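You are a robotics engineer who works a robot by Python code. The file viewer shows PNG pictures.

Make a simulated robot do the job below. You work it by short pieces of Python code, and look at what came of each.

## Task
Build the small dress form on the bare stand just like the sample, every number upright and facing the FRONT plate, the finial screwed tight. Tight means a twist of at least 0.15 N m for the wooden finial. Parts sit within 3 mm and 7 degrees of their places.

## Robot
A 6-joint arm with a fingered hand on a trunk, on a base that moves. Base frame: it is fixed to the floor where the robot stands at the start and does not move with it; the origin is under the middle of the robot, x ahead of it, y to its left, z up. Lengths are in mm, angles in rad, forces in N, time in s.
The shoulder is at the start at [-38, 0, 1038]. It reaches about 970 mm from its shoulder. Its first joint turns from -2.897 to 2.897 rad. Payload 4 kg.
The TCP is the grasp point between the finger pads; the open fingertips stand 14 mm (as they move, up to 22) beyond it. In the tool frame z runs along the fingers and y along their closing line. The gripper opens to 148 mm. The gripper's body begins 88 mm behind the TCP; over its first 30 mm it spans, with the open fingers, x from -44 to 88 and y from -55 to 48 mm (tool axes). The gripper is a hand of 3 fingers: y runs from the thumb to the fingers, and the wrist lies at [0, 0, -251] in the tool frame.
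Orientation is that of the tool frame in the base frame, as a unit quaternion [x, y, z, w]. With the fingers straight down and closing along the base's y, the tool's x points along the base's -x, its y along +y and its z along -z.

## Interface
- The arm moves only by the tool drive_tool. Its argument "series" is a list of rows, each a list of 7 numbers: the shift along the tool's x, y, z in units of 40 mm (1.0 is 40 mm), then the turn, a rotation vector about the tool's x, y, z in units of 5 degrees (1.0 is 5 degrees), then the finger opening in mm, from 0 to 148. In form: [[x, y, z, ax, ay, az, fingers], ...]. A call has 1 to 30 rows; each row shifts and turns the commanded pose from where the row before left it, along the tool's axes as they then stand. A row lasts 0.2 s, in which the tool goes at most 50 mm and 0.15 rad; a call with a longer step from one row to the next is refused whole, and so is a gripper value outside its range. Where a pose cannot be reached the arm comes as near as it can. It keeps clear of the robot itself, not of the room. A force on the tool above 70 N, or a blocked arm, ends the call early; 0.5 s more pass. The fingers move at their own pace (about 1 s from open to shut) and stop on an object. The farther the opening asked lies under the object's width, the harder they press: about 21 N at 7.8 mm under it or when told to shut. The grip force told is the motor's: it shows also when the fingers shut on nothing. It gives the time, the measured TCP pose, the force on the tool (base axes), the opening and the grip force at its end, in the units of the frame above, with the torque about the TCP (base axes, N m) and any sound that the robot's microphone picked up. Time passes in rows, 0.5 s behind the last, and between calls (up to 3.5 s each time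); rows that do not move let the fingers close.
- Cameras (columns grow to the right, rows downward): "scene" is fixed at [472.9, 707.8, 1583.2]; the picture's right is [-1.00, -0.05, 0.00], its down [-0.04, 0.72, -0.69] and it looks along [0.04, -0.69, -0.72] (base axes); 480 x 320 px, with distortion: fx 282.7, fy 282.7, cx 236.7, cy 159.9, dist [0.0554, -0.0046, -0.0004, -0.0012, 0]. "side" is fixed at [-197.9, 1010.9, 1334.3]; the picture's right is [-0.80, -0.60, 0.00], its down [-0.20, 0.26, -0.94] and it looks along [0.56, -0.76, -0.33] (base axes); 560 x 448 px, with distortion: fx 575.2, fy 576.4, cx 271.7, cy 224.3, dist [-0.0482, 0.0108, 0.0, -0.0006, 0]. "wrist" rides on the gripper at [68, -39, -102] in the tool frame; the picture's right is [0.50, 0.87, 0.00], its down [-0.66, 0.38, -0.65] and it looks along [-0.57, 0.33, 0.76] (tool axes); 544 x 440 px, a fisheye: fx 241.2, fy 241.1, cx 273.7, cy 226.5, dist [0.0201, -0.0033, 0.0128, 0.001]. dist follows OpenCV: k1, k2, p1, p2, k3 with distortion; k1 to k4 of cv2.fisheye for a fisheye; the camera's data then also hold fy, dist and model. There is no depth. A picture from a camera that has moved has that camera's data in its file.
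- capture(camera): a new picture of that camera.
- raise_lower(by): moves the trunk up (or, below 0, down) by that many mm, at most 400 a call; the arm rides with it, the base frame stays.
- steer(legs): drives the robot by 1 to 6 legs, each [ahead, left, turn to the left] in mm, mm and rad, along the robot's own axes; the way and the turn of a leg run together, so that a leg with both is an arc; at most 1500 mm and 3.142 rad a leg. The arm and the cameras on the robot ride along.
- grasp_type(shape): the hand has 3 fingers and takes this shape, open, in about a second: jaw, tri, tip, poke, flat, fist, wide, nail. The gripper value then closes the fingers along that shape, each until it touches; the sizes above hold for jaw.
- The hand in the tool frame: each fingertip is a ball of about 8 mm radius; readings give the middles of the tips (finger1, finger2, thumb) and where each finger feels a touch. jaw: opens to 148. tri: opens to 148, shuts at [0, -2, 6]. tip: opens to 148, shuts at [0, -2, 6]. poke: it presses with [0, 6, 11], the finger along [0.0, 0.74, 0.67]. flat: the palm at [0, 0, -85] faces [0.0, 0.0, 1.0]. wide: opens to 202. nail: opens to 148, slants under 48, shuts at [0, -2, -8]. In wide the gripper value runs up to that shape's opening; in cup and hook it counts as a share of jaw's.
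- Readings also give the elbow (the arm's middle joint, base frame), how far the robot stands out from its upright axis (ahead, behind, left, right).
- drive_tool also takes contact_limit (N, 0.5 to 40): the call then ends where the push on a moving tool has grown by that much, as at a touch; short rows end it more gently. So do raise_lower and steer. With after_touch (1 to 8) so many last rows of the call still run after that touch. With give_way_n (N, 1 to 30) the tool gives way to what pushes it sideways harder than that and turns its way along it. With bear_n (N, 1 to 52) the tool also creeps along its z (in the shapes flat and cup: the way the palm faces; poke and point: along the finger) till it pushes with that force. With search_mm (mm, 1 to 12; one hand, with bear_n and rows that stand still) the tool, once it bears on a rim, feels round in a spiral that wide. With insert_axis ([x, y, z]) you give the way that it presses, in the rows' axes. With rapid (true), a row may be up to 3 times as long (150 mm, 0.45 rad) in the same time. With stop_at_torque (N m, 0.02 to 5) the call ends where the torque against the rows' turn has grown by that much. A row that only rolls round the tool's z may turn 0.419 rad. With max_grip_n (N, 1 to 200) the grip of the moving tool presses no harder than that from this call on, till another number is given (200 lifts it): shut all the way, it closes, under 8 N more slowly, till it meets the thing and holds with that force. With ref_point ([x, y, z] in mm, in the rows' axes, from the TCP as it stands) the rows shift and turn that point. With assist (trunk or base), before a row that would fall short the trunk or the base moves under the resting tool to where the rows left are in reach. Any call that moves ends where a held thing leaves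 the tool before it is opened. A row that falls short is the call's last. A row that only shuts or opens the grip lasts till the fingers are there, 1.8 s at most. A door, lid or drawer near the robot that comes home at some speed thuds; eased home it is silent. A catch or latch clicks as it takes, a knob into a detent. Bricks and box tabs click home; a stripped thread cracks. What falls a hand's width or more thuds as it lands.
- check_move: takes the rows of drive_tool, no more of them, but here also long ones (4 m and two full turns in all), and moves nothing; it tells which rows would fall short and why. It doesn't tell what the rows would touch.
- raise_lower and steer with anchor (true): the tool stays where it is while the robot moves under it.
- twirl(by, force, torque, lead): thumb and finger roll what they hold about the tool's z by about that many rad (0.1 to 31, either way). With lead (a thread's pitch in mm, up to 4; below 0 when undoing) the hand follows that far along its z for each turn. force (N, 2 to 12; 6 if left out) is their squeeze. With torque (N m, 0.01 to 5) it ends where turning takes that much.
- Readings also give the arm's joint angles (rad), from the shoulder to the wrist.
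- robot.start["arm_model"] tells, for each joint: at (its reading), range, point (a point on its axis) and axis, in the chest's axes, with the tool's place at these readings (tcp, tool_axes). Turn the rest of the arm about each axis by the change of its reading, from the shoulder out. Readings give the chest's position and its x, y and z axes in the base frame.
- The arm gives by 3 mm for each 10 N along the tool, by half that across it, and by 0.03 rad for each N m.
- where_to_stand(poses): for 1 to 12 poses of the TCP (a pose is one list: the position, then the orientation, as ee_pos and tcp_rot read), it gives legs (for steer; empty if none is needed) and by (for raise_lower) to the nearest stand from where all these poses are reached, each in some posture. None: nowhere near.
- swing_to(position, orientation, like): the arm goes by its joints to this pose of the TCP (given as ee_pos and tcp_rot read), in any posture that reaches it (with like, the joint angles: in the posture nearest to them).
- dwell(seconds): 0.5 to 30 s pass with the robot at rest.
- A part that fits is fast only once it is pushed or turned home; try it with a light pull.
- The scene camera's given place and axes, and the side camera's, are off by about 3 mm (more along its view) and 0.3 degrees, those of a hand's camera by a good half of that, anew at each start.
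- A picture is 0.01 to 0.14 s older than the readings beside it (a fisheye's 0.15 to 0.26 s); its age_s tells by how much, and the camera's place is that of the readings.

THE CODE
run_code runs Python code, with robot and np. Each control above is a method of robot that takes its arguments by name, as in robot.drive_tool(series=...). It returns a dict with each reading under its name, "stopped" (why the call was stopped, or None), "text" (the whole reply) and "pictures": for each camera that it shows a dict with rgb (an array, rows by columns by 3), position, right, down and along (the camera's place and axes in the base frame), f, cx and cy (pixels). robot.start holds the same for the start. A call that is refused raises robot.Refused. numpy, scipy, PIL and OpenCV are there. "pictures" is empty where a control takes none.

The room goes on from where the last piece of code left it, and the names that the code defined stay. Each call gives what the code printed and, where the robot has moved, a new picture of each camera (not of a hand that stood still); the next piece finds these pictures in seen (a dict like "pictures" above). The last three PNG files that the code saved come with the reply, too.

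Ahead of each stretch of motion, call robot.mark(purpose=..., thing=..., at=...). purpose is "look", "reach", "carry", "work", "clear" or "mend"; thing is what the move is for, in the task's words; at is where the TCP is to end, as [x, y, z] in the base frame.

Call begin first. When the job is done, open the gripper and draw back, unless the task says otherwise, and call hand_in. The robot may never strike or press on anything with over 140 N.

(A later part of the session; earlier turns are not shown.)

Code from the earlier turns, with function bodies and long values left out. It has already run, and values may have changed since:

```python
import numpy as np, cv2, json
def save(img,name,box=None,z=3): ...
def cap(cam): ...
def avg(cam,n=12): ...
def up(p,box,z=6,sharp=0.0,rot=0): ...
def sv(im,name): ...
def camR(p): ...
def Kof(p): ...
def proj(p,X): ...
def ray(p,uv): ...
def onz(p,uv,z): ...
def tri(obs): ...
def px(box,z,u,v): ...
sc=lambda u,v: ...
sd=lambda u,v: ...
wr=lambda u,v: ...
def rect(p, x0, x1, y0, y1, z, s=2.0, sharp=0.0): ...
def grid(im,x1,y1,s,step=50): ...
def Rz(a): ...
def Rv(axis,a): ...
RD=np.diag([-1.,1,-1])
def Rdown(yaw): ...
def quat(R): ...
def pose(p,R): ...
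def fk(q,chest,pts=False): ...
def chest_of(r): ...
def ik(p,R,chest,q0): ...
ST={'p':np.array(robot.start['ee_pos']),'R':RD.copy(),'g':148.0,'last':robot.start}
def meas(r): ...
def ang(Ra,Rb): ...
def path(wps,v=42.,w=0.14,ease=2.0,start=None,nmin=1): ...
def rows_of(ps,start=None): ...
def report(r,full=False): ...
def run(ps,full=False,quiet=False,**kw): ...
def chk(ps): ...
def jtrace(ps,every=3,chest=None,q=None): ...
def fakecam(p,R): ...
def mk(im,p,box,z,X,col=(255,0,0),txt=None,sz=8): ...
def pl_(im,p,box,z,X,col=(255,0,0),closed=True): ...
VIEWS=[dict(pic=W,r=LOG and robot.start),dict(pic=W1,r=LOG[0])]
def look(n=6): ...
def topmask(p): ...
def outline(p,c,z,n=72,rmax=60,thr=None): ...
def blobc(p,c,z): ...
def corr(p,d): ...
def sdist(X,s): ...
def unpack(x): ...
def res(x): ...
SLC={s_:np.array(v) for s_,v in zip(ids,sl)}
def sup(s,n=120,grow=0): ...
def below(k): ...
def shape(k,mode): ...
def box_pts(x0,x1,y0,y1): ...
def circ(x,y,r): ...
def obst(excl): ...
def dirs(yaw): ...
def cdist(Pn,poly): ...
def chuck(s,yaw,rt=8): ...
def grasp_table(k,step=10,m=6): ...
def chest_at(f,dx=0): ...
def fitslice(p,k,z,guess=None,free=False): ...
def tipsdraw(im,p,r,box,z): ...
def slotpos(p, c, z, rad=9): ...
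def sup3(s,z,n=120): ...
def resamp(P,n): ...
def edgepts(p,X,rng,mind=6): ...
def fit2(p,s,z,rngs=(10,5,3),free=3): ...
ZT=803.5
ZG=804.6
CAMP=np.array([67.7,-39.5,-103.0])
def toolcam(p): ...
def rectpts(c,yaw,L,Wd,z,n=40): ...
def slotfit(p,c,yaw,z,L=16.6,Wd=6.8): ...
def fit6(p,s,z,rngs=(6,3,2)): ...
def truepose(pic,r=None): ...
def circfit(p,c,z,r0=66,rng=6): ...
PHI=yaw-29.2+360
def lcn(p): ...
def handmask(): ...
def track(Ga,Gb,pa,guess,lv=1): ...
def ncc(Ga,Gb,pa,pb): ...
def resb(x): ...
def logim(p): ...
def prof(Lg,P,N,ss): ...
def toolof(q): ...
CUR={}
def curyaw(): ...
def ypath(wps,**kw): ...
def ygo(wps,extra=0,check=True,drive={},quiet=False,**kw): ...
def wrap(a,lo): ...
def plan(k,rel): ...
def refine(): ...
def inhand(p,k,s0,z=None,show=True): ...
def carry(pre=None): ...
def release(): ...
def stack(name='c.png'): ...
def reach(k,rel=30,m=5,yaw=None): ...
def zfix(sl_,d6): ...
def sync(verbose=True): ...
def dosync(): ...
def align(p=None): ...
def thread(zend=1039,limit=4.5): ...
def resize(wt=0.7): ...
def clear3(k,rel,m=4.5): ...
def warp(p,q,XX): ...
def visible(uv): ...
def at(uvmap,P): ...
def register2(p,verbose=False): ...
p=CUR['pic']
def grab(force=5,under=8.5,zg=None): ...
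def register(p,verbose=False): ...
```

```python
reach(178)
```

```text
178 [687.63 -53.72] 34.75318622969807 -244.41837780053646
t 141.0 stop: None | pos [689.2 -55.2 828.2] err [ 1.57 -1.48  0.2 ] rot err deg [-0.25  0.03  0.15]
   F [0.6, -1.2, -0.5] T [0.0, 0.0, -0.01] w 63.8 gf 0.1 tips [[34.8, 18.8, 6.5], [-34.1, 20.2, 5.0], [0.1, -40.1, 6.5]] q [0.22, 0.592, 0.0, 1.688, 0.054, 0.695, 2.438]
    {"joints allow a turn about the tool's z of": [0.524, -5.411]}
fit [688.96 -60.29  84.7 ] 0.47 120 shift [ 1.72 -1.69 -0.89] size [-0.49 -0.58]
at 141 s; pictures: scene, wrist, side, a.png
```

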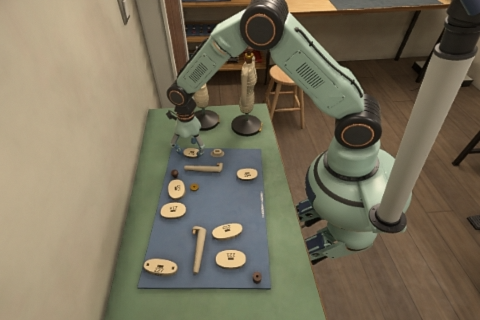

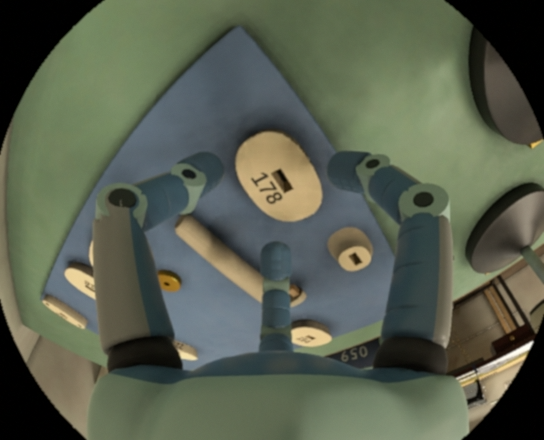

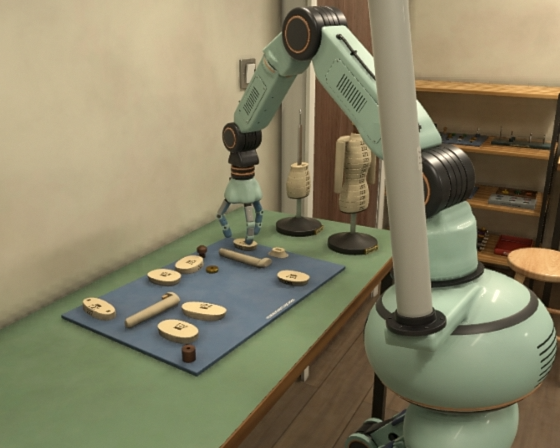

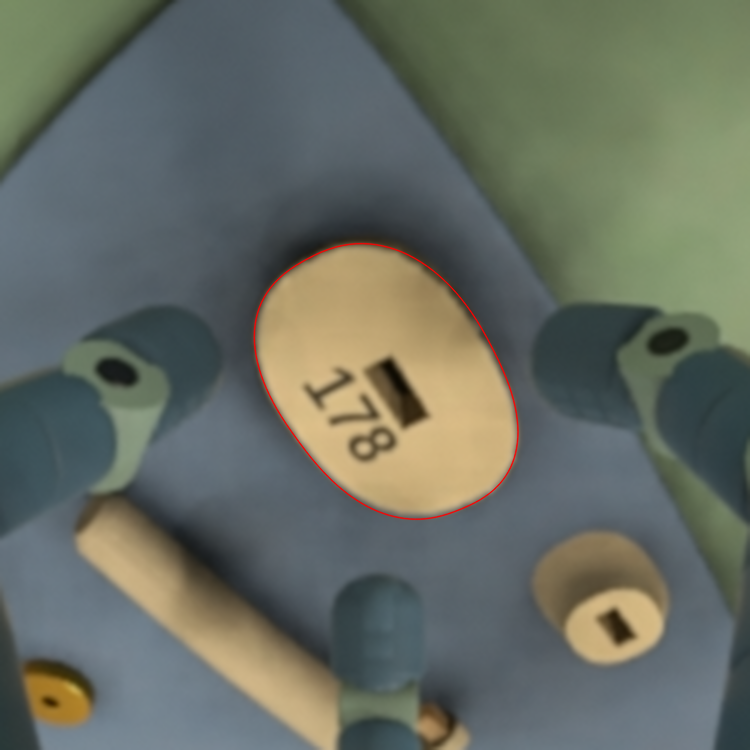

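```python
PB2=VIEWS[-1]['pic']
resize(); grab(under=7)
PB3=VIEWS[-1]['pic']
if CUR['held']: carry()
```

```text
t 143.8 stop: None | pos [690.9 -54.9 804.1] err [ 1.64 -0.47 -0.5 ] rot err deg [-0.06 -0.1   0.12]
   F [0.2, 0.2, -0.4] T [-0.02, 0.01, -0.01] w 53.3 gf 5.0 tips [[28.5, 15.7, 4.5], [-28.0, 16.3, 5.5], [-0.1, -32.8, 4.7]] q [0.218, 0.637, 0.0, 1.684, 0.056, 0.653, 2.452]
    {'mean force': [-0.15, 0.38, 0.08], 'touch': [[23.3, 13.5, 5.1], [-22.2, 14.9, 4.1], [3.1, -27.7, 3.8]], "joints allow a turn about the tool's z of": [0.524, -5.411]}
in hand [ -4.91   2.1  332.44  33.68  22.69] 0.33 107 | 6dof [  1.42 331.03  -0.18   1.83] | slot [ -6.09   2.78 332.53  16.61   6.64] off [-1.36  0.06]
held True
t 147.9 stop: None | pos [ 663.6 -279.2 1140.6] err [-1.89 -0.2  -0.4 ] rot err deg [-0.04  0.11  0.04]
   F [-0.4, -0.1, 0.4] T [0.02, -0.03, 0.05] w 51.7 gf 5.1 tips [[28.5, 15.7, 4.5], [-28.0, 16.3, 5.5], [-0.6, -33.2, 6.5]] q [0.66, 0.518, 0.0, 0.899, 0.105, 1.59, 0.29]
    {'touch': [[22.9, 13.5, 4.7], [-22.3, 15.0, 4.7], [3.2, -28.0, 4.5]], "joints allow a turn about the tool's z of": [2.618, -3.142]}
18 rows
sync 14 [ 0.15  0.07 -0.18] [ 0.02 -0.03  0.  ] rms 0.27
in hand [ -5.65   2.18 331.66  33.85  22.61] 0.47 118 | 6dof [  0.75 330.83  -0.11   1.38] | slot [ -6.96   2.94 332.17  16.6    6.69] off [-1.52  0.04]
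moved in hand [-0.87  0.15 -0.36] dz -0.68 tilt [ 0.07 -0.46]
   reg2 1173 73 [-3.29  0.94  0.05  0.02  0.04  0.19] sd [0.11 0.08 0.06]
slot bottom [ 669.74 -275.33 1125.17] corr [-0.49 -1.47] dyaw 0.57 cmd-reg [ 3.59 -0.69  0.39] fine True
at 148 s; pictures: scene, wrist, side, b.png
```

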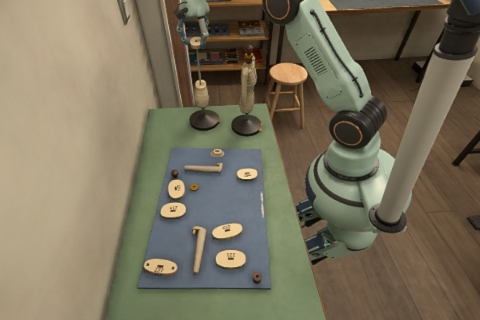

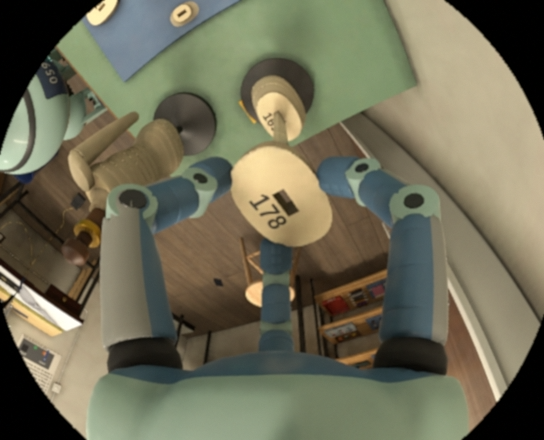

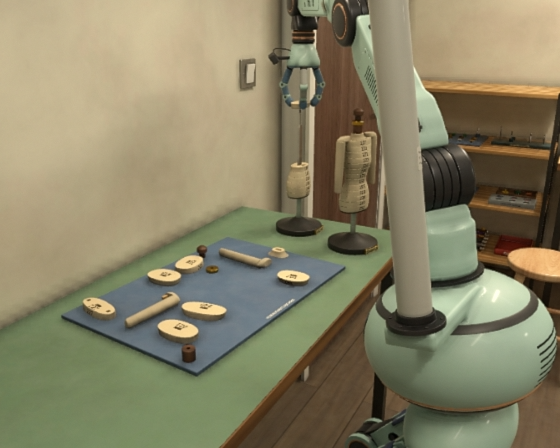

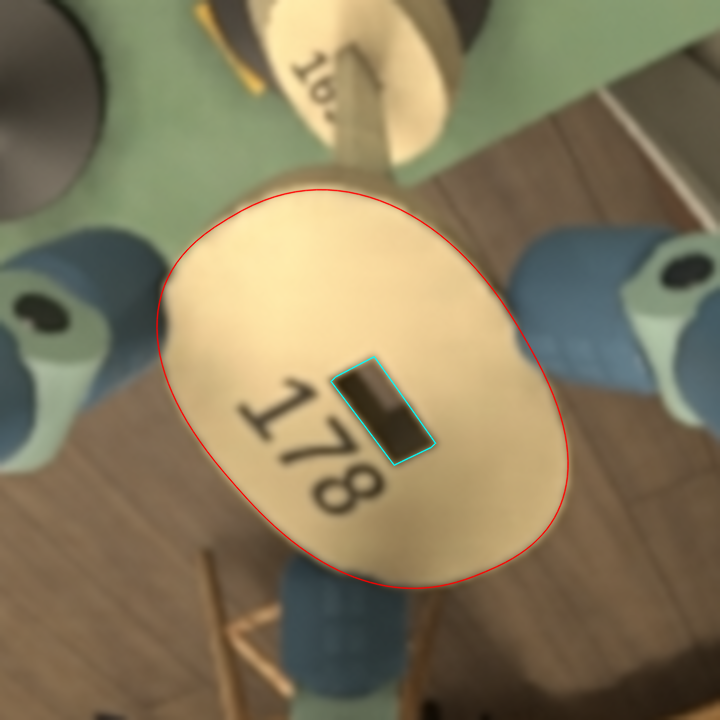

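```python
CUR['corr']=np.array([-0.3,-0.8]); OFFS=np.array([3.1,-1.0])
r=thread()
if CUR['on']:
    release(); reach(194)
```

```text
corr used [-0.45 -1.02] cmd-reg [ 3.59 -0.69  0.39]
t 152.9 stop: None | pos [ 663.8 -279.1 1037.5] err [-1.39  0.85 -1.5 ] rot err deg [0.11 0.04 0.11]
   F [-0.3, 1.6, 0.9] T [0.01, 0.01, 0.0] w 51.1 gf 4.7 tips [[28.5, 15.7, 4.5], [-26.6, 16.8, 5.4], [-0.6, -33.2, 6.5]] q [0.642, 0.529, 0.0, 1.176, 0.105, 1.304, 0.269]
    {'touch': [[24.2, 13.1, 5.2], [-20.5, 14.7, 3.7], [3.1, -28.7, 4.5]], "joints allow a turn about the tool's z of": [2.618, -3.142]}
sync 14 [-0.12 -0.03 -0.4 ] [ 0.03 -0.04  0.02] rms 0.28
at the bottom: cmd-reg [ 3.35 -0.06 -1.08] slice shift in hand [-0.54 -0.65 -0.63]
t 155.2 stop: None | pos [ 663.7 -281.3 1140.9] err [-1.37 -1.32 -1.1 ] rot err deg [-0.03  0.04  0.09]
   F [0.3, 0.8, 0.3] T [0.02, 0.0, 0.02] w 65.8 gf 0.0 tips [[35.5, 19.8, 5.8], [-35.4, 19.9, 5.5], [0.2, -41.0, 5.6]] q [0.661, 0.524, 0.0, 0.888, 0.105, 1.595, 0.281]
    {"joints allow a turn about the tool's z of": [2.618, -3.142]}
194 [468.11  44.75] 37.40383175066935 -232.1629372583501
t 158.6 stop: None | pos [468.8  47.3 828. ] err [0.69 2.55 0.  ] rot err deg [-0.    0.26 -0.15]
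   F [0.3, 0.7, -0.3] T [0.01, 0.02, -0.02] w 68.8 gf 0.1 tips [[35.7, 21.8, 5.6], [-36.1, 20.6, 5.4], [0.3, -41.8, 6.3]] q [0.047, 0.232, 0.0, 2.485, 0.023, 0.26, 2.416]
    {"joints allow a turn about the tool's z of": [0.524, -5.411]}
fit [470.03  39.26  98.23] 0.34 120 shift [ 1.22 -0.37  0.39] size [-0.35 -0.2 ]
at 159 s; pictures: scene, wrist, side, c.png, a.png
```

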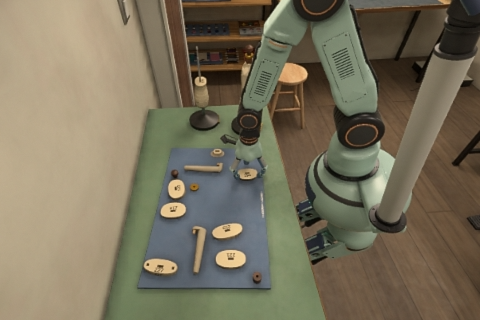

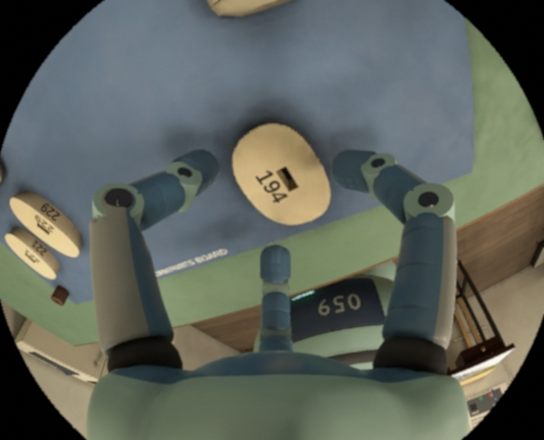

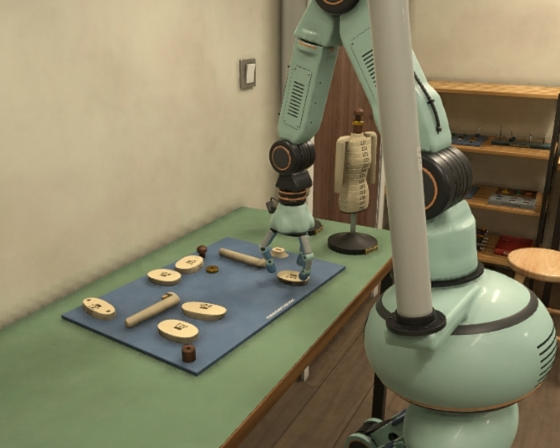

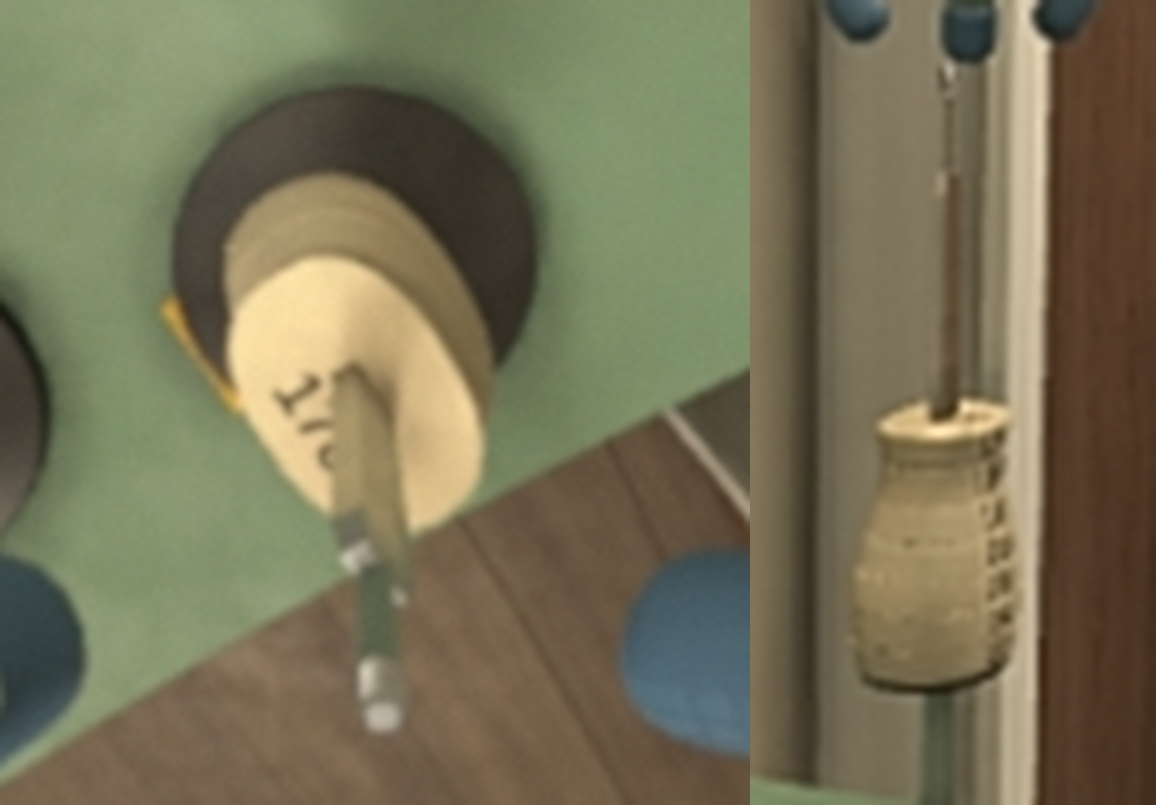

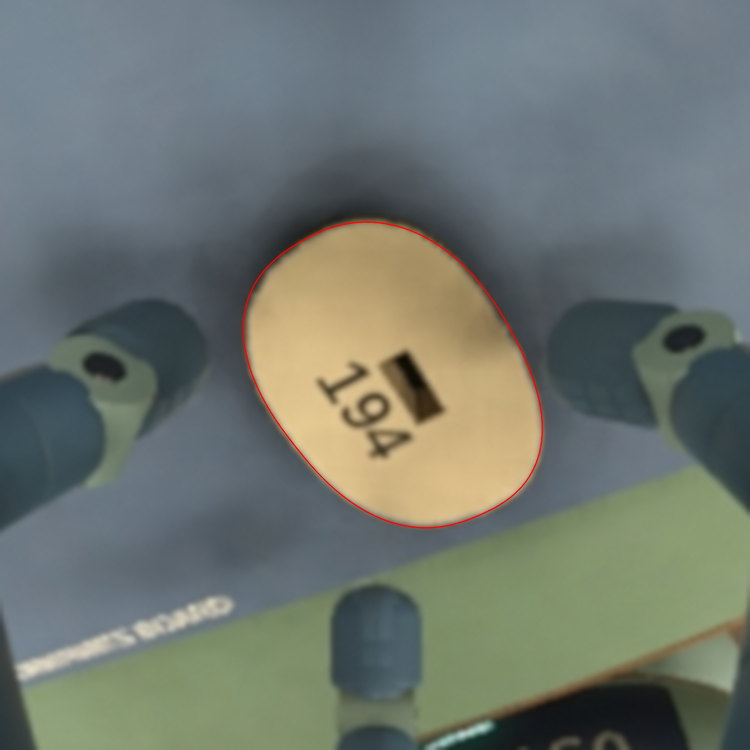

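```python
TGT=np.array([669.25,-276.6]); OFFS=np.array([3.1,-0.7])
def zfix(sl_,d6):
    z0=ZT-805.1; z=z0+0.7*(805.1-CUR['zg'])+0.5*(d6[2]-CUR['d6'][2]); cam=RD@CAMP
    return cam[:2]+(sl_[:2]-cam[:2])*(cam[2]-z)/(cam[2]-z0),z
_grab=grab
def grab(**kw):
    _grab(**kw); CUR['zg']=truepose(VIEWS[-1]['pic'])[0][2]; print('tool z',round(CUR['zg'],1))
dosync(); resize(0.3); grab(under=6.5)
if CUR['held']: carry()
```

```text
sync 14 [-0.07  0.02  0.24] [ 0.02 -0.02  0.02] rms 0.27
t 161.2 stop: None | pos [470.6  44.4 804.1] err [ 0.84  1.11 -0.5 ] rot err deg [-0.    0.26 -0.18]
   F [-0.2, 0.1, -1.7] T [0.03, -0.03, 0.04] w 55.2 gf 4.9 tips [[30.8, 18.3, 7.4], [-31.2, 17.0, 5.7], [-1.0, -35.2, 6.2]] q [0.051, 0.309, 0.0, 2.48, 0.037, 0.187, 2.396]
    {'mean force': [-0.05, -0.05, -0.13], 'touch': [[25.7, 15.3, 5.3], [-25.5, 15.9, 4.3], [2.0, -29.7, 3.8]], "joints allow a turn about the tool's z of": [0.698, -5.411]}
in hand [ -5.35   2.35 330.11  37.04  25.82] 0.41 110 | 6dof [  2.32 326.26  -1.07   5.37] | slot [ -7.67   3.94 330.64  16.49   6.65] off [-2.81  0.22]
held True
tool z 804.2
t 165.0 stop: None | pos [ 663.3 -278.1 1141.7] err [-0.59  0.87  0.7 ] rot err deg [-0.08  0.22 -0.05]
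   F [0.2, 0.5, -0.2] T [0.02, -0.01, -0.01] w 55.2 gf 5.3 tips [[30.8, 18.3, 7.4], [-30.2, 17.2, 4.9], [-1.0, -35.2, 6.2]] q [0.658, 0.518, 0.0, 0.897, 0.099, 1.593, 0.258]
    {'touch': [[26.1, 15.0, 4.5], [-23.8, 16.7, 3.4], [1.9, -29.0, 4.1]], "joints allow a turn about the tool's z of": [2.618, -3.142]}
18 rows
sync 14 [ 0.21 -0.13  0.31] [ 0.03  0.03 -0.02] rms 0.25
in hand [ -5.46   2.55 330.24  37.23  25.98] 0.42 108 | 6dof [  2.49 327.44  -0.66   4.44] | slot [ -8.19   4.08 330.27  16.7    6.74] off [-3.12 -0.02]
moved in hand [-0.51  0.14 -0.37] dz 0.18 tilt [ 0.41 -0.94]
   reg2 1173 73 [-1.14  1.81 -1.77 -0.09  0.23  0.25] sd [0.11 0.08 0.06]
slot bottom [ 670.68 -275.81 1126.36] corr [-1.43 -0.79] dyaw 0.34 cmd-reg [ 2.38 -0.91 -1.3 ] fine True
at 165 s; pictures: scene, wrist, side, b.png
```

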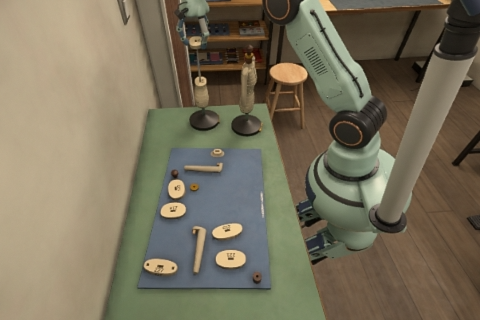

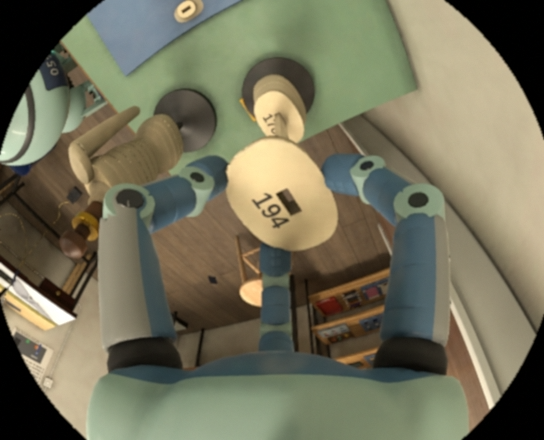

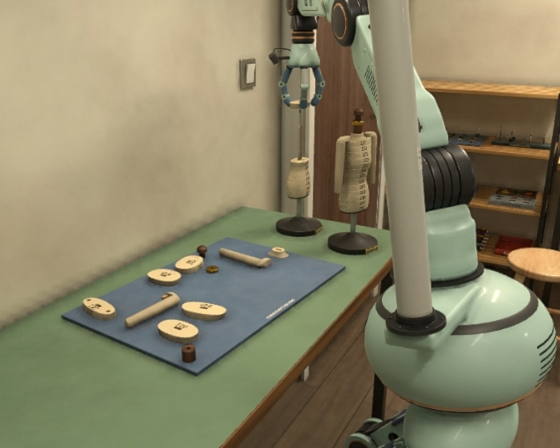

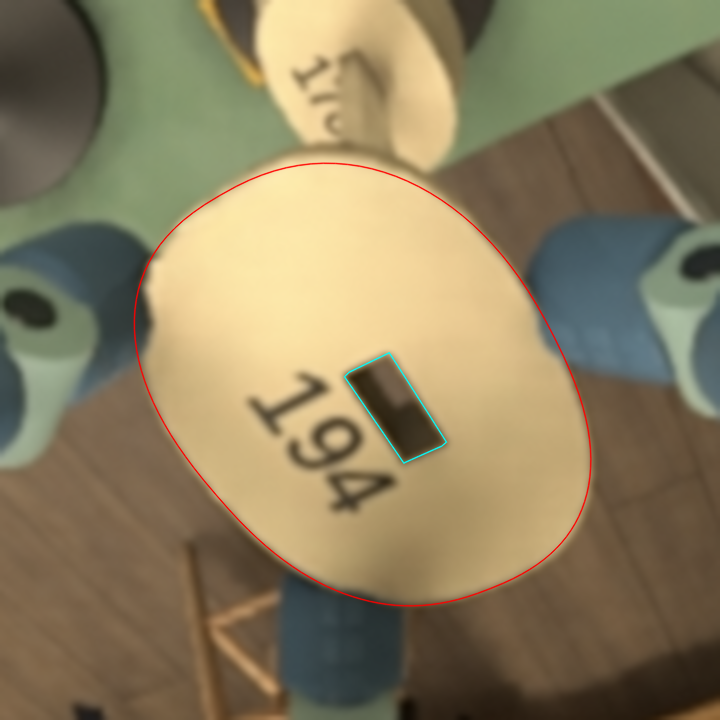

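```python
r=thread()
if CUR['on']:
    release(); reach(216)
```

```text
corr used [-1.22 -0.64] cmd-reg [ 2.38 -0.91 -1.3 ]
t 170.1 stop: None | pos [ 662.7 -278.5 1037.2] err [-0.18  1.24 -1.8 ] rot err deg [-0.08  0.22  0.08]
   F [0.5, 0.4, -0.5] T [0.01, 0.02, 0.01] w 55.2 gf 4.1 tips [[30.8, 18.3, 7.4], [-30.2, 17.2, 4.9], [-1.0, -35.2, 6.2]] q [0.642, 0.524, 0.0, 1.187, 0.099, 1.299, 0.237]
    {'touch': [[26.0, 14.6, 5.4], [-23.8, 16.8, 4.0], [2.4, -28.4, 3.4]], "joints allow a turn about the tool's z of": [2.618, -3.142]}
sync 14 [-0.04 -0.14  0.07] [-0.04 -0.04 -0.01] rms 0.28
at the bottom: cmd-reg [ 3.54 -0.62  0.29] slice shift in hand [0.18 0.44 0.52]
t 172.4 stop: None | pos [ 660.5 -279.3 1140.8] err [-2.34  0.58 -1.2 ] rot err deg [-0.04  0.26  0.09]
   F [-0.3, 0.4, 0.0] T [0.0, -0.04, 0.04] w 71.7 gf 0.2 tips [[38.4, 22.7, 6.0], [-36.7, 22.2, 5.5], [0.3, -43.7, 6.3]] q [0.663, 0.511, 0.0, 0.911, 0.099, 1.587, 0.244]
    {"joints allow a turn about the tool's z of": [2.618, -3.142]}
216 [705.08 202.5 ] 40.4878388625635 -53.12049697826956
t 176.1 stop: None | pos [706.  202.4 826.3] err [ 0.92 -0.1  -1.7 ] rot err deg [0.2  0.15 0.14]
   F [-0.1, -0.2, -0.4] T [0.0, 0.03, 0.04] w 74.9 gf 0.1 tips [[39.4, 22.3, 5.7], [-39.4, 22.9, 5.1], [-0.1, -46.0, 5.5]] q [-0.257, 0.644, 0.0, 1.585, -0.058, 0.752, -0.347]
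    {"joints allow a turn about the tool's z of": [3.316, -2.618]}
fit [702.34 208.14 -83.28] 0.47 120 shift [-2.08  0.18 -0.16] size [-0.31 -0.2 ]
at 176 s; pictures: scene, wrist, side, c.png, a.png
```

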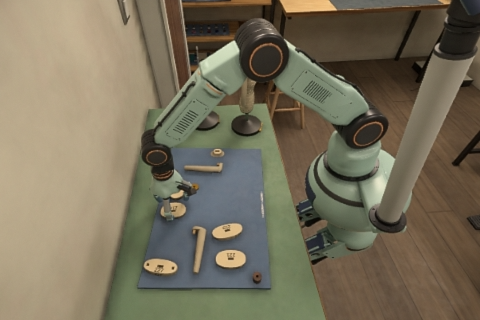

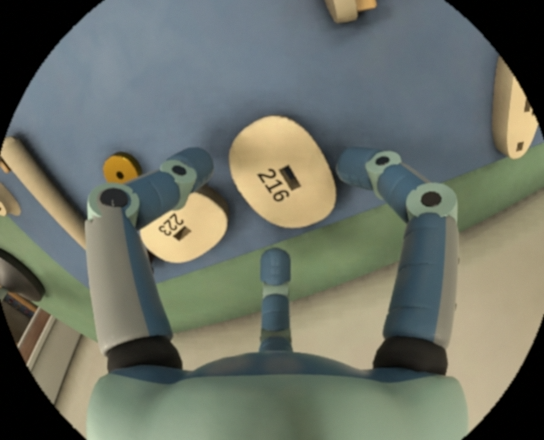

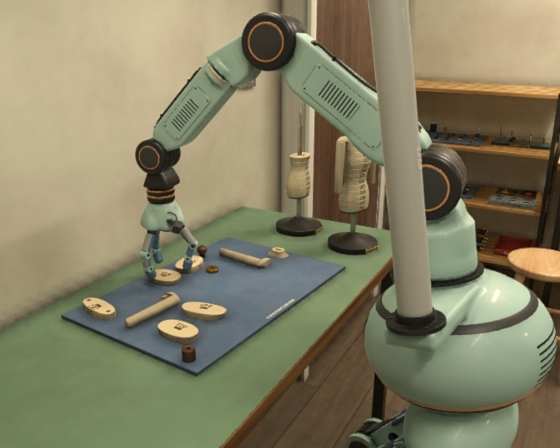

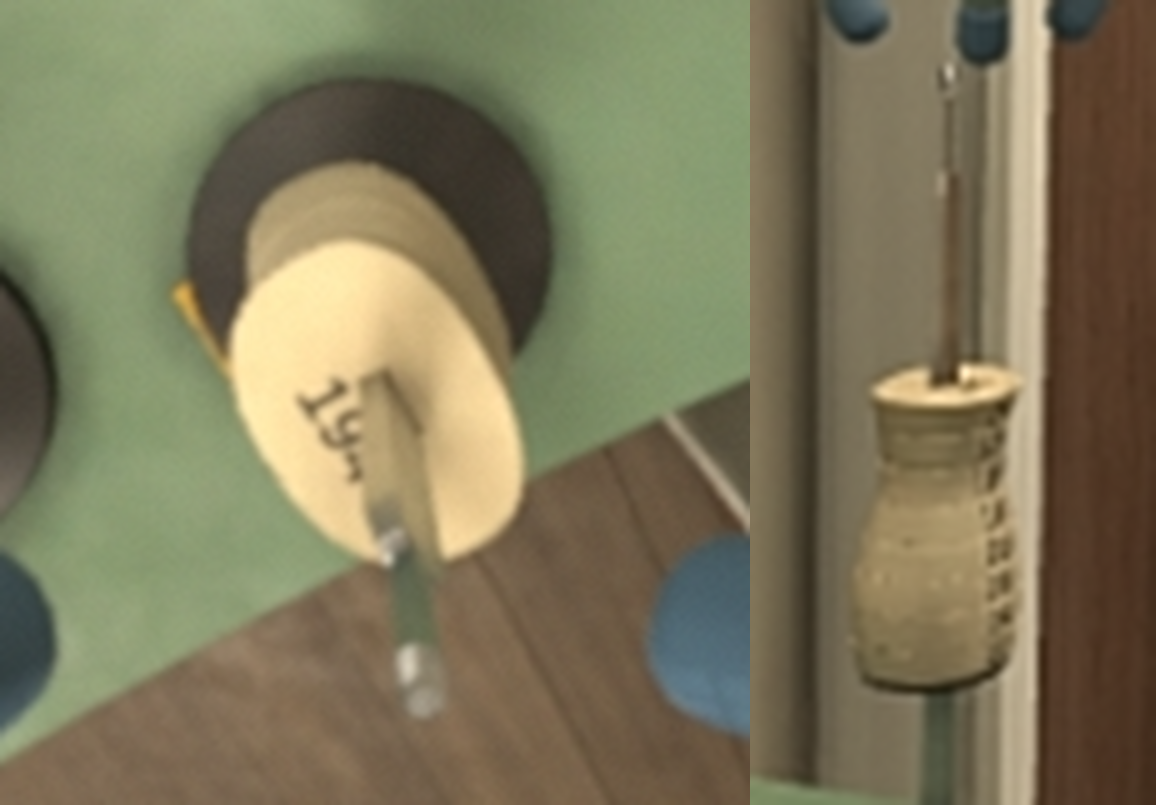

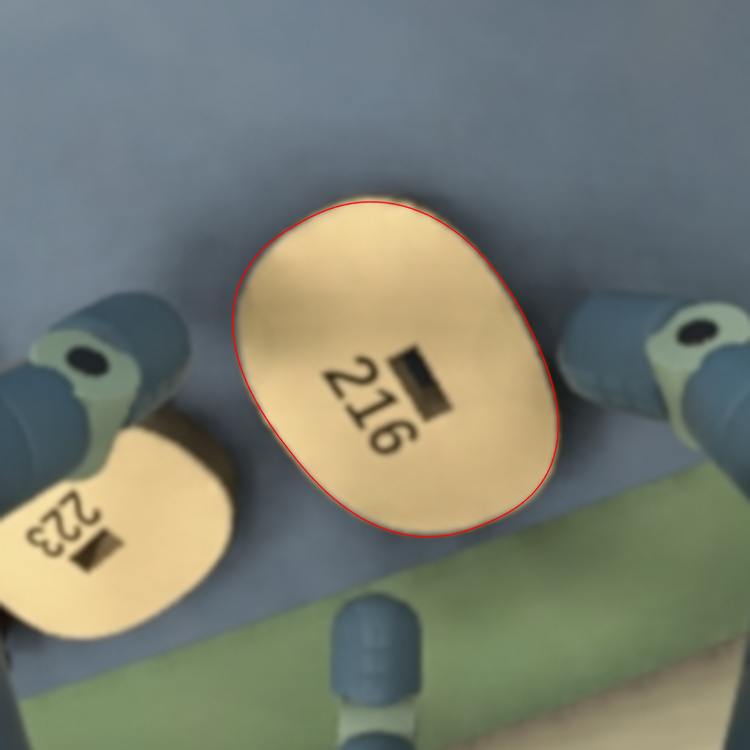

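```python
def zerr(): return truepose(CUR['pic'])[0][2]-ST['p'][2]
dosync(); print(zerr()); resize(0.3); grab(under=6.5,zg=805.0-0.6*zerr())
if CUR['held']: carry()
```

```text
sync 14 [-0.19 -0.09 -1.17] [-0.06  0.02  0.01] rms 0.28
-0.18263297456383043
t 178.7 stop: None | pos [701.9 204.8 805.4] err [-0.52  0.36  0.29] rot err deg [0.1 0.2 0.2]
   F [0.0, -0.8, -0.4] T [-0.01, 0.02, 0.02] w 61.6 gf 4.8 tips [[32.3, 18.7, 6.2], [-33.1, 19.0, 4.7], [0.7, -38.3, 5.4]] q [-0.26, 0.677, 0.0, 1.597, -0.061, 0.709, -0.339]
    {'mean force': [-0.01, 0.15, -0.32], 'touch': [[27.4, 16.3, 4.7], [-27.3, 17.8, 4.0], [2.4, -32.8, 4.1]], "joints allow a turn about the tool's z of": [3.316, -2.618]}
in hand [ -5.82   1.75 -29.32  39.85  28.17] 0.37 101 | 6dof [  2.41 -32.84  -0.07   5.43] | slot [ -8.82   4.02 -29.29  16.46   6.62] off [-3.73  0.51]
held True
tool z 804.9
t 183.1 stop: None | pos [ 663.1 -278.6 1141.4] err [0.18 0.96 0.4 ] rot err deg [0.07 0.15 0.17]
   F [0.5, -0.8, -0.4] T [-0.01, 0.0, 0.02] w 60.8 gf 5.1 tips [[32.3, 18.7, 6.2], [-33.0, 18.8, 6.5], [-0.6, -36.7, 4.9]] q [0.661, 0.517, 0.0, 0.901, 0.103, 1.593, 0.257]
    {'touch': [[27.2, 16.0, 5.3], [-26.6, 17.5, 4.5], [2.3, -31.9, 4.5]], "joints allow a turn about the tool's z of": [2.618, -3.142]}
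20 rows
sync 14 [-0.1  -0.08  0.17] [0.03 0.06 0.  ] rms 0.28
in hand [ -6.28   2.23 -29.27  39.77  28.23] 0.42 102 | 6dof [  2.21 -32.58  -0.49   5.16] | slot [ -9.5    4.84 -29.18  16.45   6.66] off [-4.08  0.71]
moved in hand [-0.68  0.82  0.11] dz -0.2 tilt [-0.42 -0.27]
   reg2 1175 74 [-1.48 -1.65 -0.76  0.03  0.14  0.25] sd [0.11 0.08 0.06]
slot bottom [ 670.99 -275.94 1124.66] corr [-1.74 -0.66] dyaw -0.05 cmd-reg [ 2.21 -1.6  -0.41] fine True
at 183 s; pictures: scene, wrist, side, b.png
```

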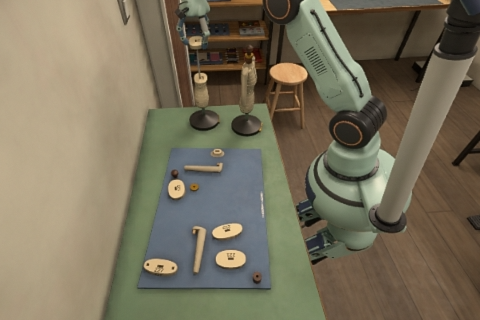

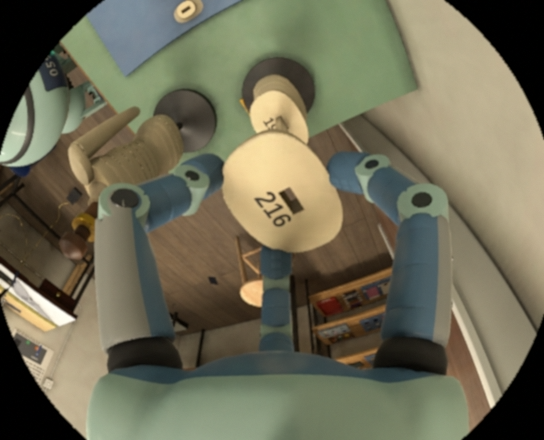

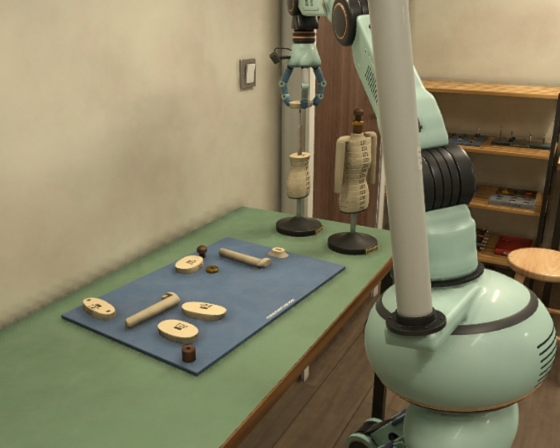

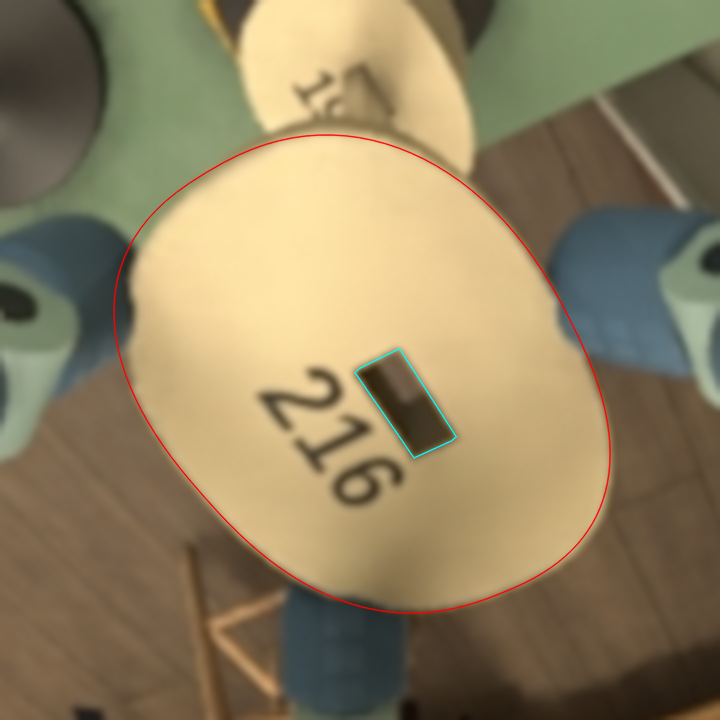

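```python
r=thread()
if CUR['on']:
    release(); reach(223)
```

```text
corr used [-1.48 -0.03] cmd-reg [ 2.21 -1.6  -0.41]
t 188.1 stop: None | pos [ 661.7 -279.7 1039.5] err [ 0.35 -0.03  0.5 ] rot err deg [0.07 0.15 0.2 ]
   F [0.8, -0.2, -0.7] T [0.04, 0.01, -0.01] w 61.0 gf 4.3 tips [[32.3, 18.7, 6.2], [-32.0, 18.9, 5.7], [-0.1, -38.6, 5.4]] q [0.644, 0.518, 0.0, 1.192, 0.103, 1.299, 0.243]
    {'touch': [[29.3, 16.0, 5.8], [-26.7, 18.2, 5.1], [2.1, -32.1, 3.9]], "joints allow a turn about the tool's z of": [2.618, -3.142]}
sync 14 [0.02 0.08 0.08] [-0.01 -0.04 -0.  ] rms 0.27
at the bottom: cmd-reg [ 3.41 -0.62 -1.4 ] slice shift in hand [-0.32  0.84 -0.26]
t 190.4 stop: None | pos [ 661.  -279.  1142.9] err [-0.37  0.59  0.9 ] rot err deg [-0.03  0.15  0.21]
   F [0.3, 0.4, 0.1] T [0.0, 0.02, -0.01] w 78.0 gf 0.0 tips [[41.0, 23.1, 6.5], [-41.2, 23.5, 6.4], [0.1, -46.8, 5.5]] q [0.665, 0.511, 0.0, 0.908, 0.103, 1.59, 0.253]
    {"joints allow a turn about the tool's z of": [2.618, -3.142]}
223 [706.87 119.42] 41.30846911750445 -134.40387433929243
t 193.8 stop: None | pos [709.4 119.  828.8] err [ 2.53 -0.42  0.8 ] rot err deg [0.23 0.34 0.05]
   F [-0.2, -0.8, 0.2] T [-0.02, -0.02, 0.0] w 76.9 gf 0.1 tips [[40.4, 23.1, 5.9], [-40.0, 23.2, 6.4], [0.1, -46.5, 6.2]] q [-0.106, 0.614, 0.0, 1.634, -0.023, 0.73, 0.899]
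    {"joints allow a turn about the tool's z of": [2.094, -3.84]}
fit [712.92 124.05 196.29] 0.66 120 shift [0.73 3.14 0.69] size [-0.68 -0.69]
at 194 s; pictures: scene, wrist, side, c.png, a.png
```

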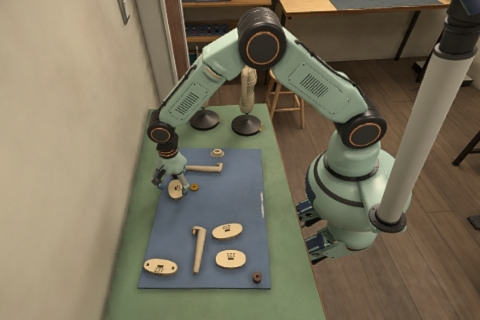

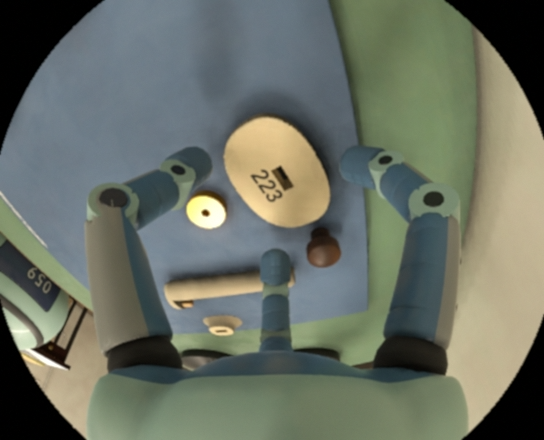

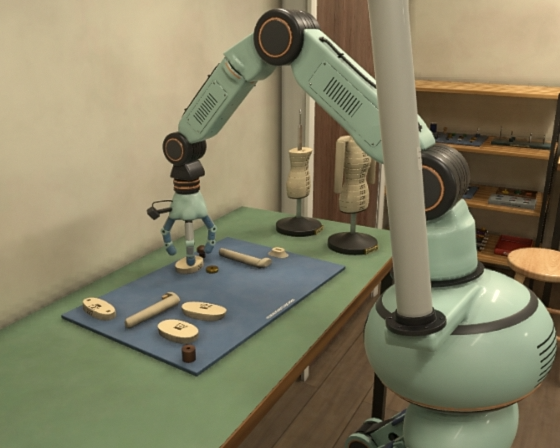

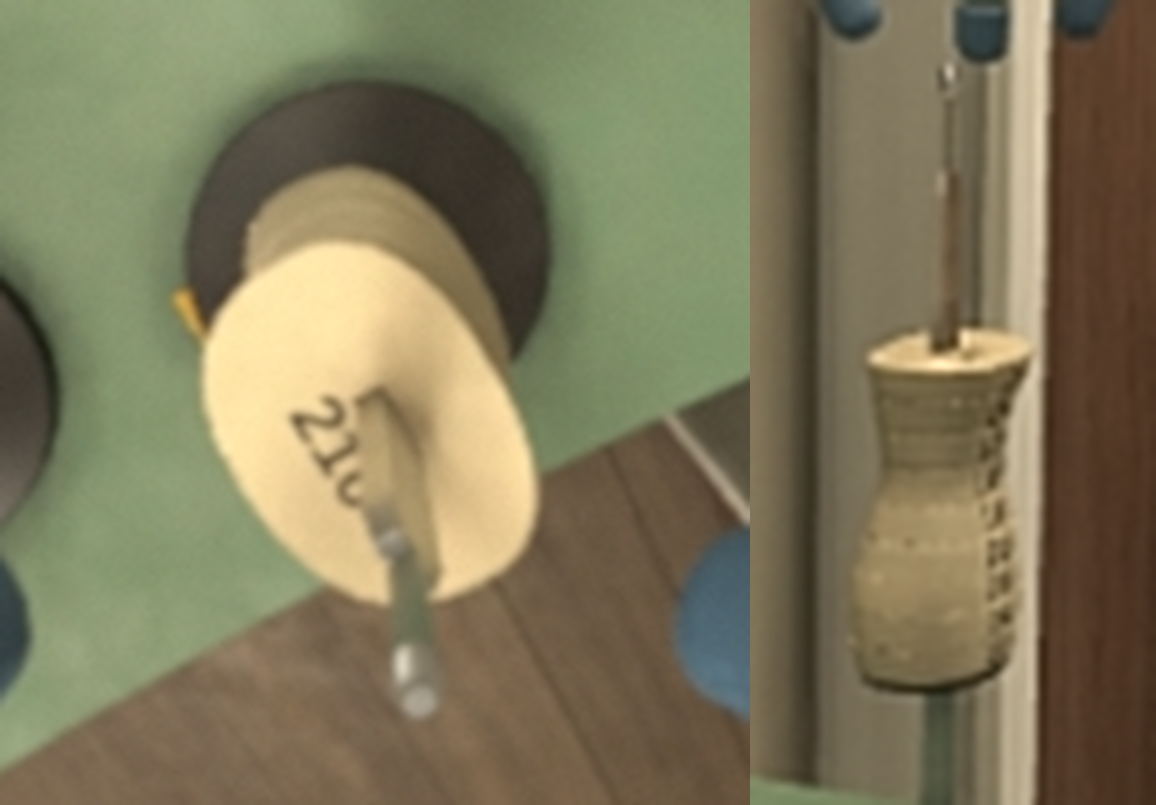

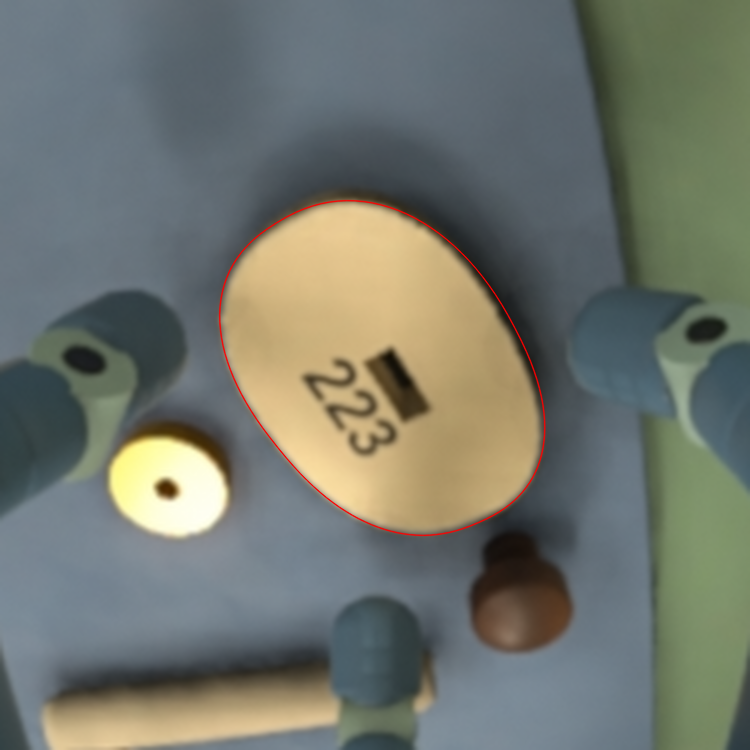

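```python
PF1=CUR['pic']; CUR['ok']=True
dosync(); print(zerr()); resize(0.3); grab(under=7.5,zg=804.8-0.6*zerr())
PF2=VIEWS[-1]['pic']
if CUR['held']: carry()
```

```text
sync 14 [ 0.18 -0.32  0.06] [ 0.02  0.01 -0.03] rms 0.26
0.08638824857223426
t 196.5 stop: None | pos [705.7 123.1 804.6] err [-0.91  0.43 -0.15] rot err deg [ 0.21  0.09 -0.24]
   F [0.0, -0.4, 0.0] T [-0.02, -0.02, -0.02] w 62.4 gf 5.1 tips [[34.4, 19.1, 6.3], [-32.8, 18.5, 6.1], [0.0, -40.0, 5.6]] q [-0.113, 0.654, 0.0, 1.644, -0.026, 0.679, 0.901]
    {'mean force': [0.02, 0.13, 0.02], 'touch': [[29.4, 16.8, 5.1], [-26.7, 17.7, 6.4], [2.9, -33.1, 6.1]], "joints allow a turn about the tool's z of": [2.094, -3.84]}
in hand [ -6.89   2.49 332.4   40.84  27.52] 0.2 114 | 6dof [  1.08 329.7    0.45   3.84] | slot [ -8.81   3.49 332.57  16.75   6.66] off [-2.16 -0.  ]
held True
tool z 804.6
t 200.5 stop: None | pos [ 660.6 -278.6 1141.3] err [-2.58  1.09  0.3 ] rot err deg [-0.14  0.07  0.14]
   F [0.1, 0.2, 0.2] T [-0.02, 0.0, 0.02] w 62.9 gf 5.3 tips [[34.4, 19.1, 6.3], [-32.0, 19.2, 4.8], [-0.1, -38.8, 6.2]] q [0.663, 0.511, 0.0, 0.909, 0.103, 1.59, 0.283]
    {'touch': [[28.9, 16.8, 4.7], [-26.2, 18.3, 6.0], [2.7, -34.0, 5.9]], "joints allow a turn about the tool's z of": [2.618, -3.142]}
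18 rows
sync 14 [-0.1   0.09  0.  ] [ 0.04  0.02 -0.02] rms 0.25
in hand [ -7.22   2.73 332.5   40.93  27.48] 0.2 105 | 6dof [  0.34 330.71   1.06   2.96] | slot [ -9.36   3.64 332.1   16.77   6.66] off [-2.32 -0.18]
moved in hand [-0.55  0.15 -0.46] dz -0.75 tilt [ 0.61 -0.88]
   reg2 1165 72 [-2.26 -1.06 -2.32  0.05  0.13  0.09] sd [0.1  0.08 0.06]
slot bottom [ 668.54 -275.31 1125.1 ] corr [ 0.71 -1.29] dyaw 0.03 cmd-reg [ 4.16 -1.64 -1.06] fine True
at 200 s; pictures: scene, wrist, side, b.png
```

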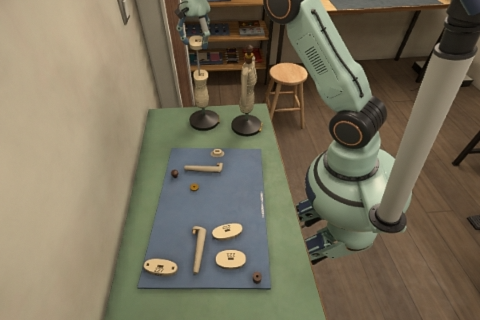

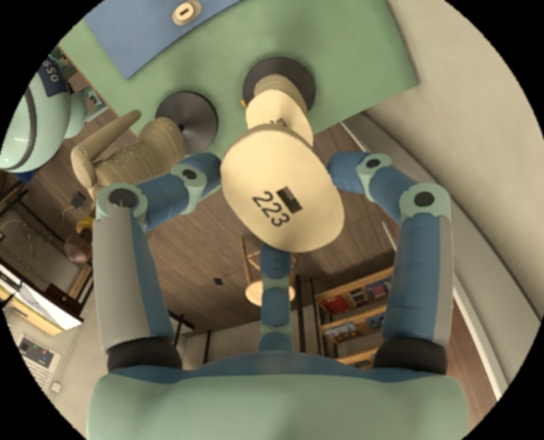

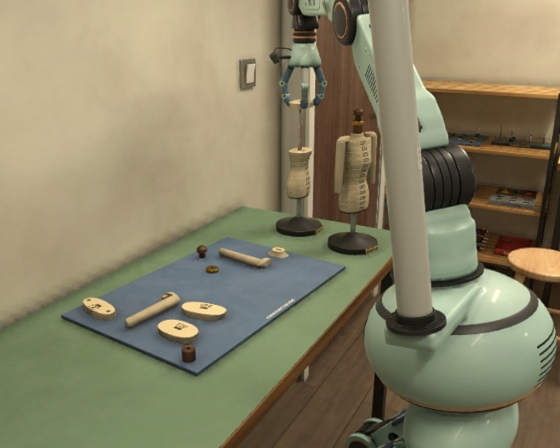

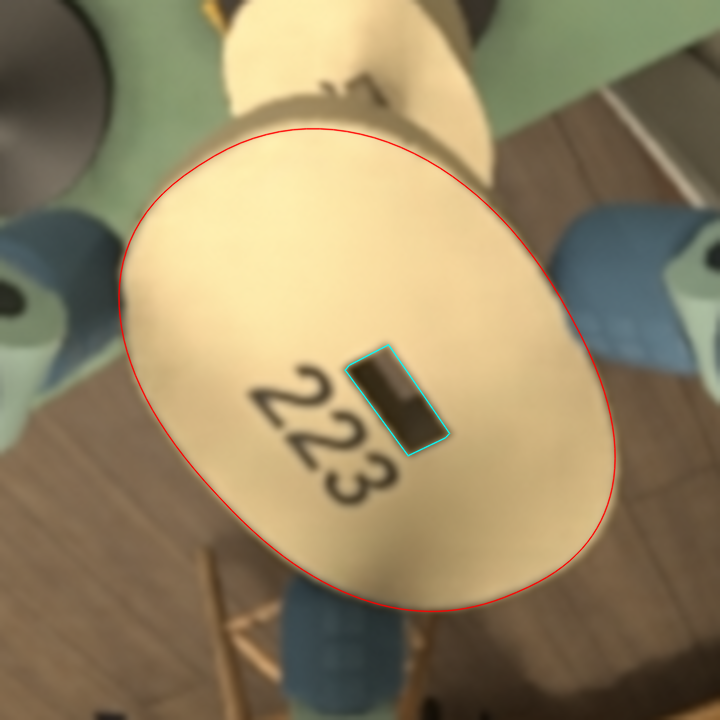

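```python
r=thread()
if CUR['on']:
    release(); q=register(look(3))
    for z in (1031,1034): print(z,fit2(q,np.r_[TGT+[-2.3,0],PHI,SLC[223][3:]],z,(6,3),free=5))
    reach(221)
```

```text
corr used [ 0.39 -0.63] cmd-reg [ 4.16 -1.64 -1.06]
t 205.5 stop: None | pos [ 662.4 -280.9 1038.6] err [-1.08 -0.67 -0.4 ] rot err deg [-0.04  0.11  0.12]
   F [-0.9, -0.2, 0.7] T [0.01, 0.02, 0.04] w 63.3 gf 5.5 tips [[33.7, 19.4, 5.3], [-33.5, 19.5, 5.6], [0.3, -40.2, 5.9]] q [0.644, 0.524, 0.0, 1.182, 0.103, 1.302, 0.274]
    {'touch': [[28.4, 15.7, 5.1], [-27.2, 18.0, 5.7], [3.5, -33.5, 5.9]], "joints allow a turn about the tool's z of": [2.618, -3.142]}
sync 14 [ 0.1  -0.02 -0.07] [-0.04 -0.05  0.02] rms 0.28
at the bottom: cmd-reg [ 4.04 -0.64 -0.5 ] slice shift in hand [ 0.12 -0.21 -0.77]
t 207.7 stop: None | pos [ 664.4 -279.5 1141.8] err [ 0.82  0.75 -0.2 ] rot err deg [-0.21  0.09  0.11]
   F [-0.3, 0.2, 1.1] T [0.02, 0.02, -0.01] w 79.2 gf 0.0 tips [[41.1, 22.6, 6.9], [-41.0, 22.9, 6.6], [0.6, -48.1, 6.2]] q [0.66, 0.522, 0.0, 0.892, 0.101, 1.593, 0.288]
    {"joints allow a turn about the tool's z of": [2.618, -3.142]}
1031 (array([ 667.95, -272.99,  188.64,   39.28,   26.42,    2.32]), 0.24, 117)
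1034 (array([ 668.32, -272.05,  188.63,   38.72,   26.04,    2.32]), 0.24, 117)
221 [503.32 351.93] 40.49172688920282 -57.546438148435016
t 212.1 stop: None | pos [502.3 352.6 828.3] err [-1.02  0.67  0.3 ] rot err deg [-0.36  0.07 -0.1 ]
   F [0.0, 0.1, -0.5] T [-0.02, 0.0, 0.03] w 74.2 gf 0.0 tips [[39.3, 22.7, 5.4], [-39.2, 22.7, 5.8], [-0.2, -45.4, 6.2]] q [-0.721, 0.476, 0.0, 2.021, -0.222, 0.532, 0.342]
    {"joints allow a turn about the tool's z of": [2.618, -3.316]}
fit [504.91 362.85 -86.96] 0.45 120 shift [1.85 4.71 0.58] size [-0.47 -0.48]
at 212 s; pictures: scene, wrist, side, c.png, a.png
```

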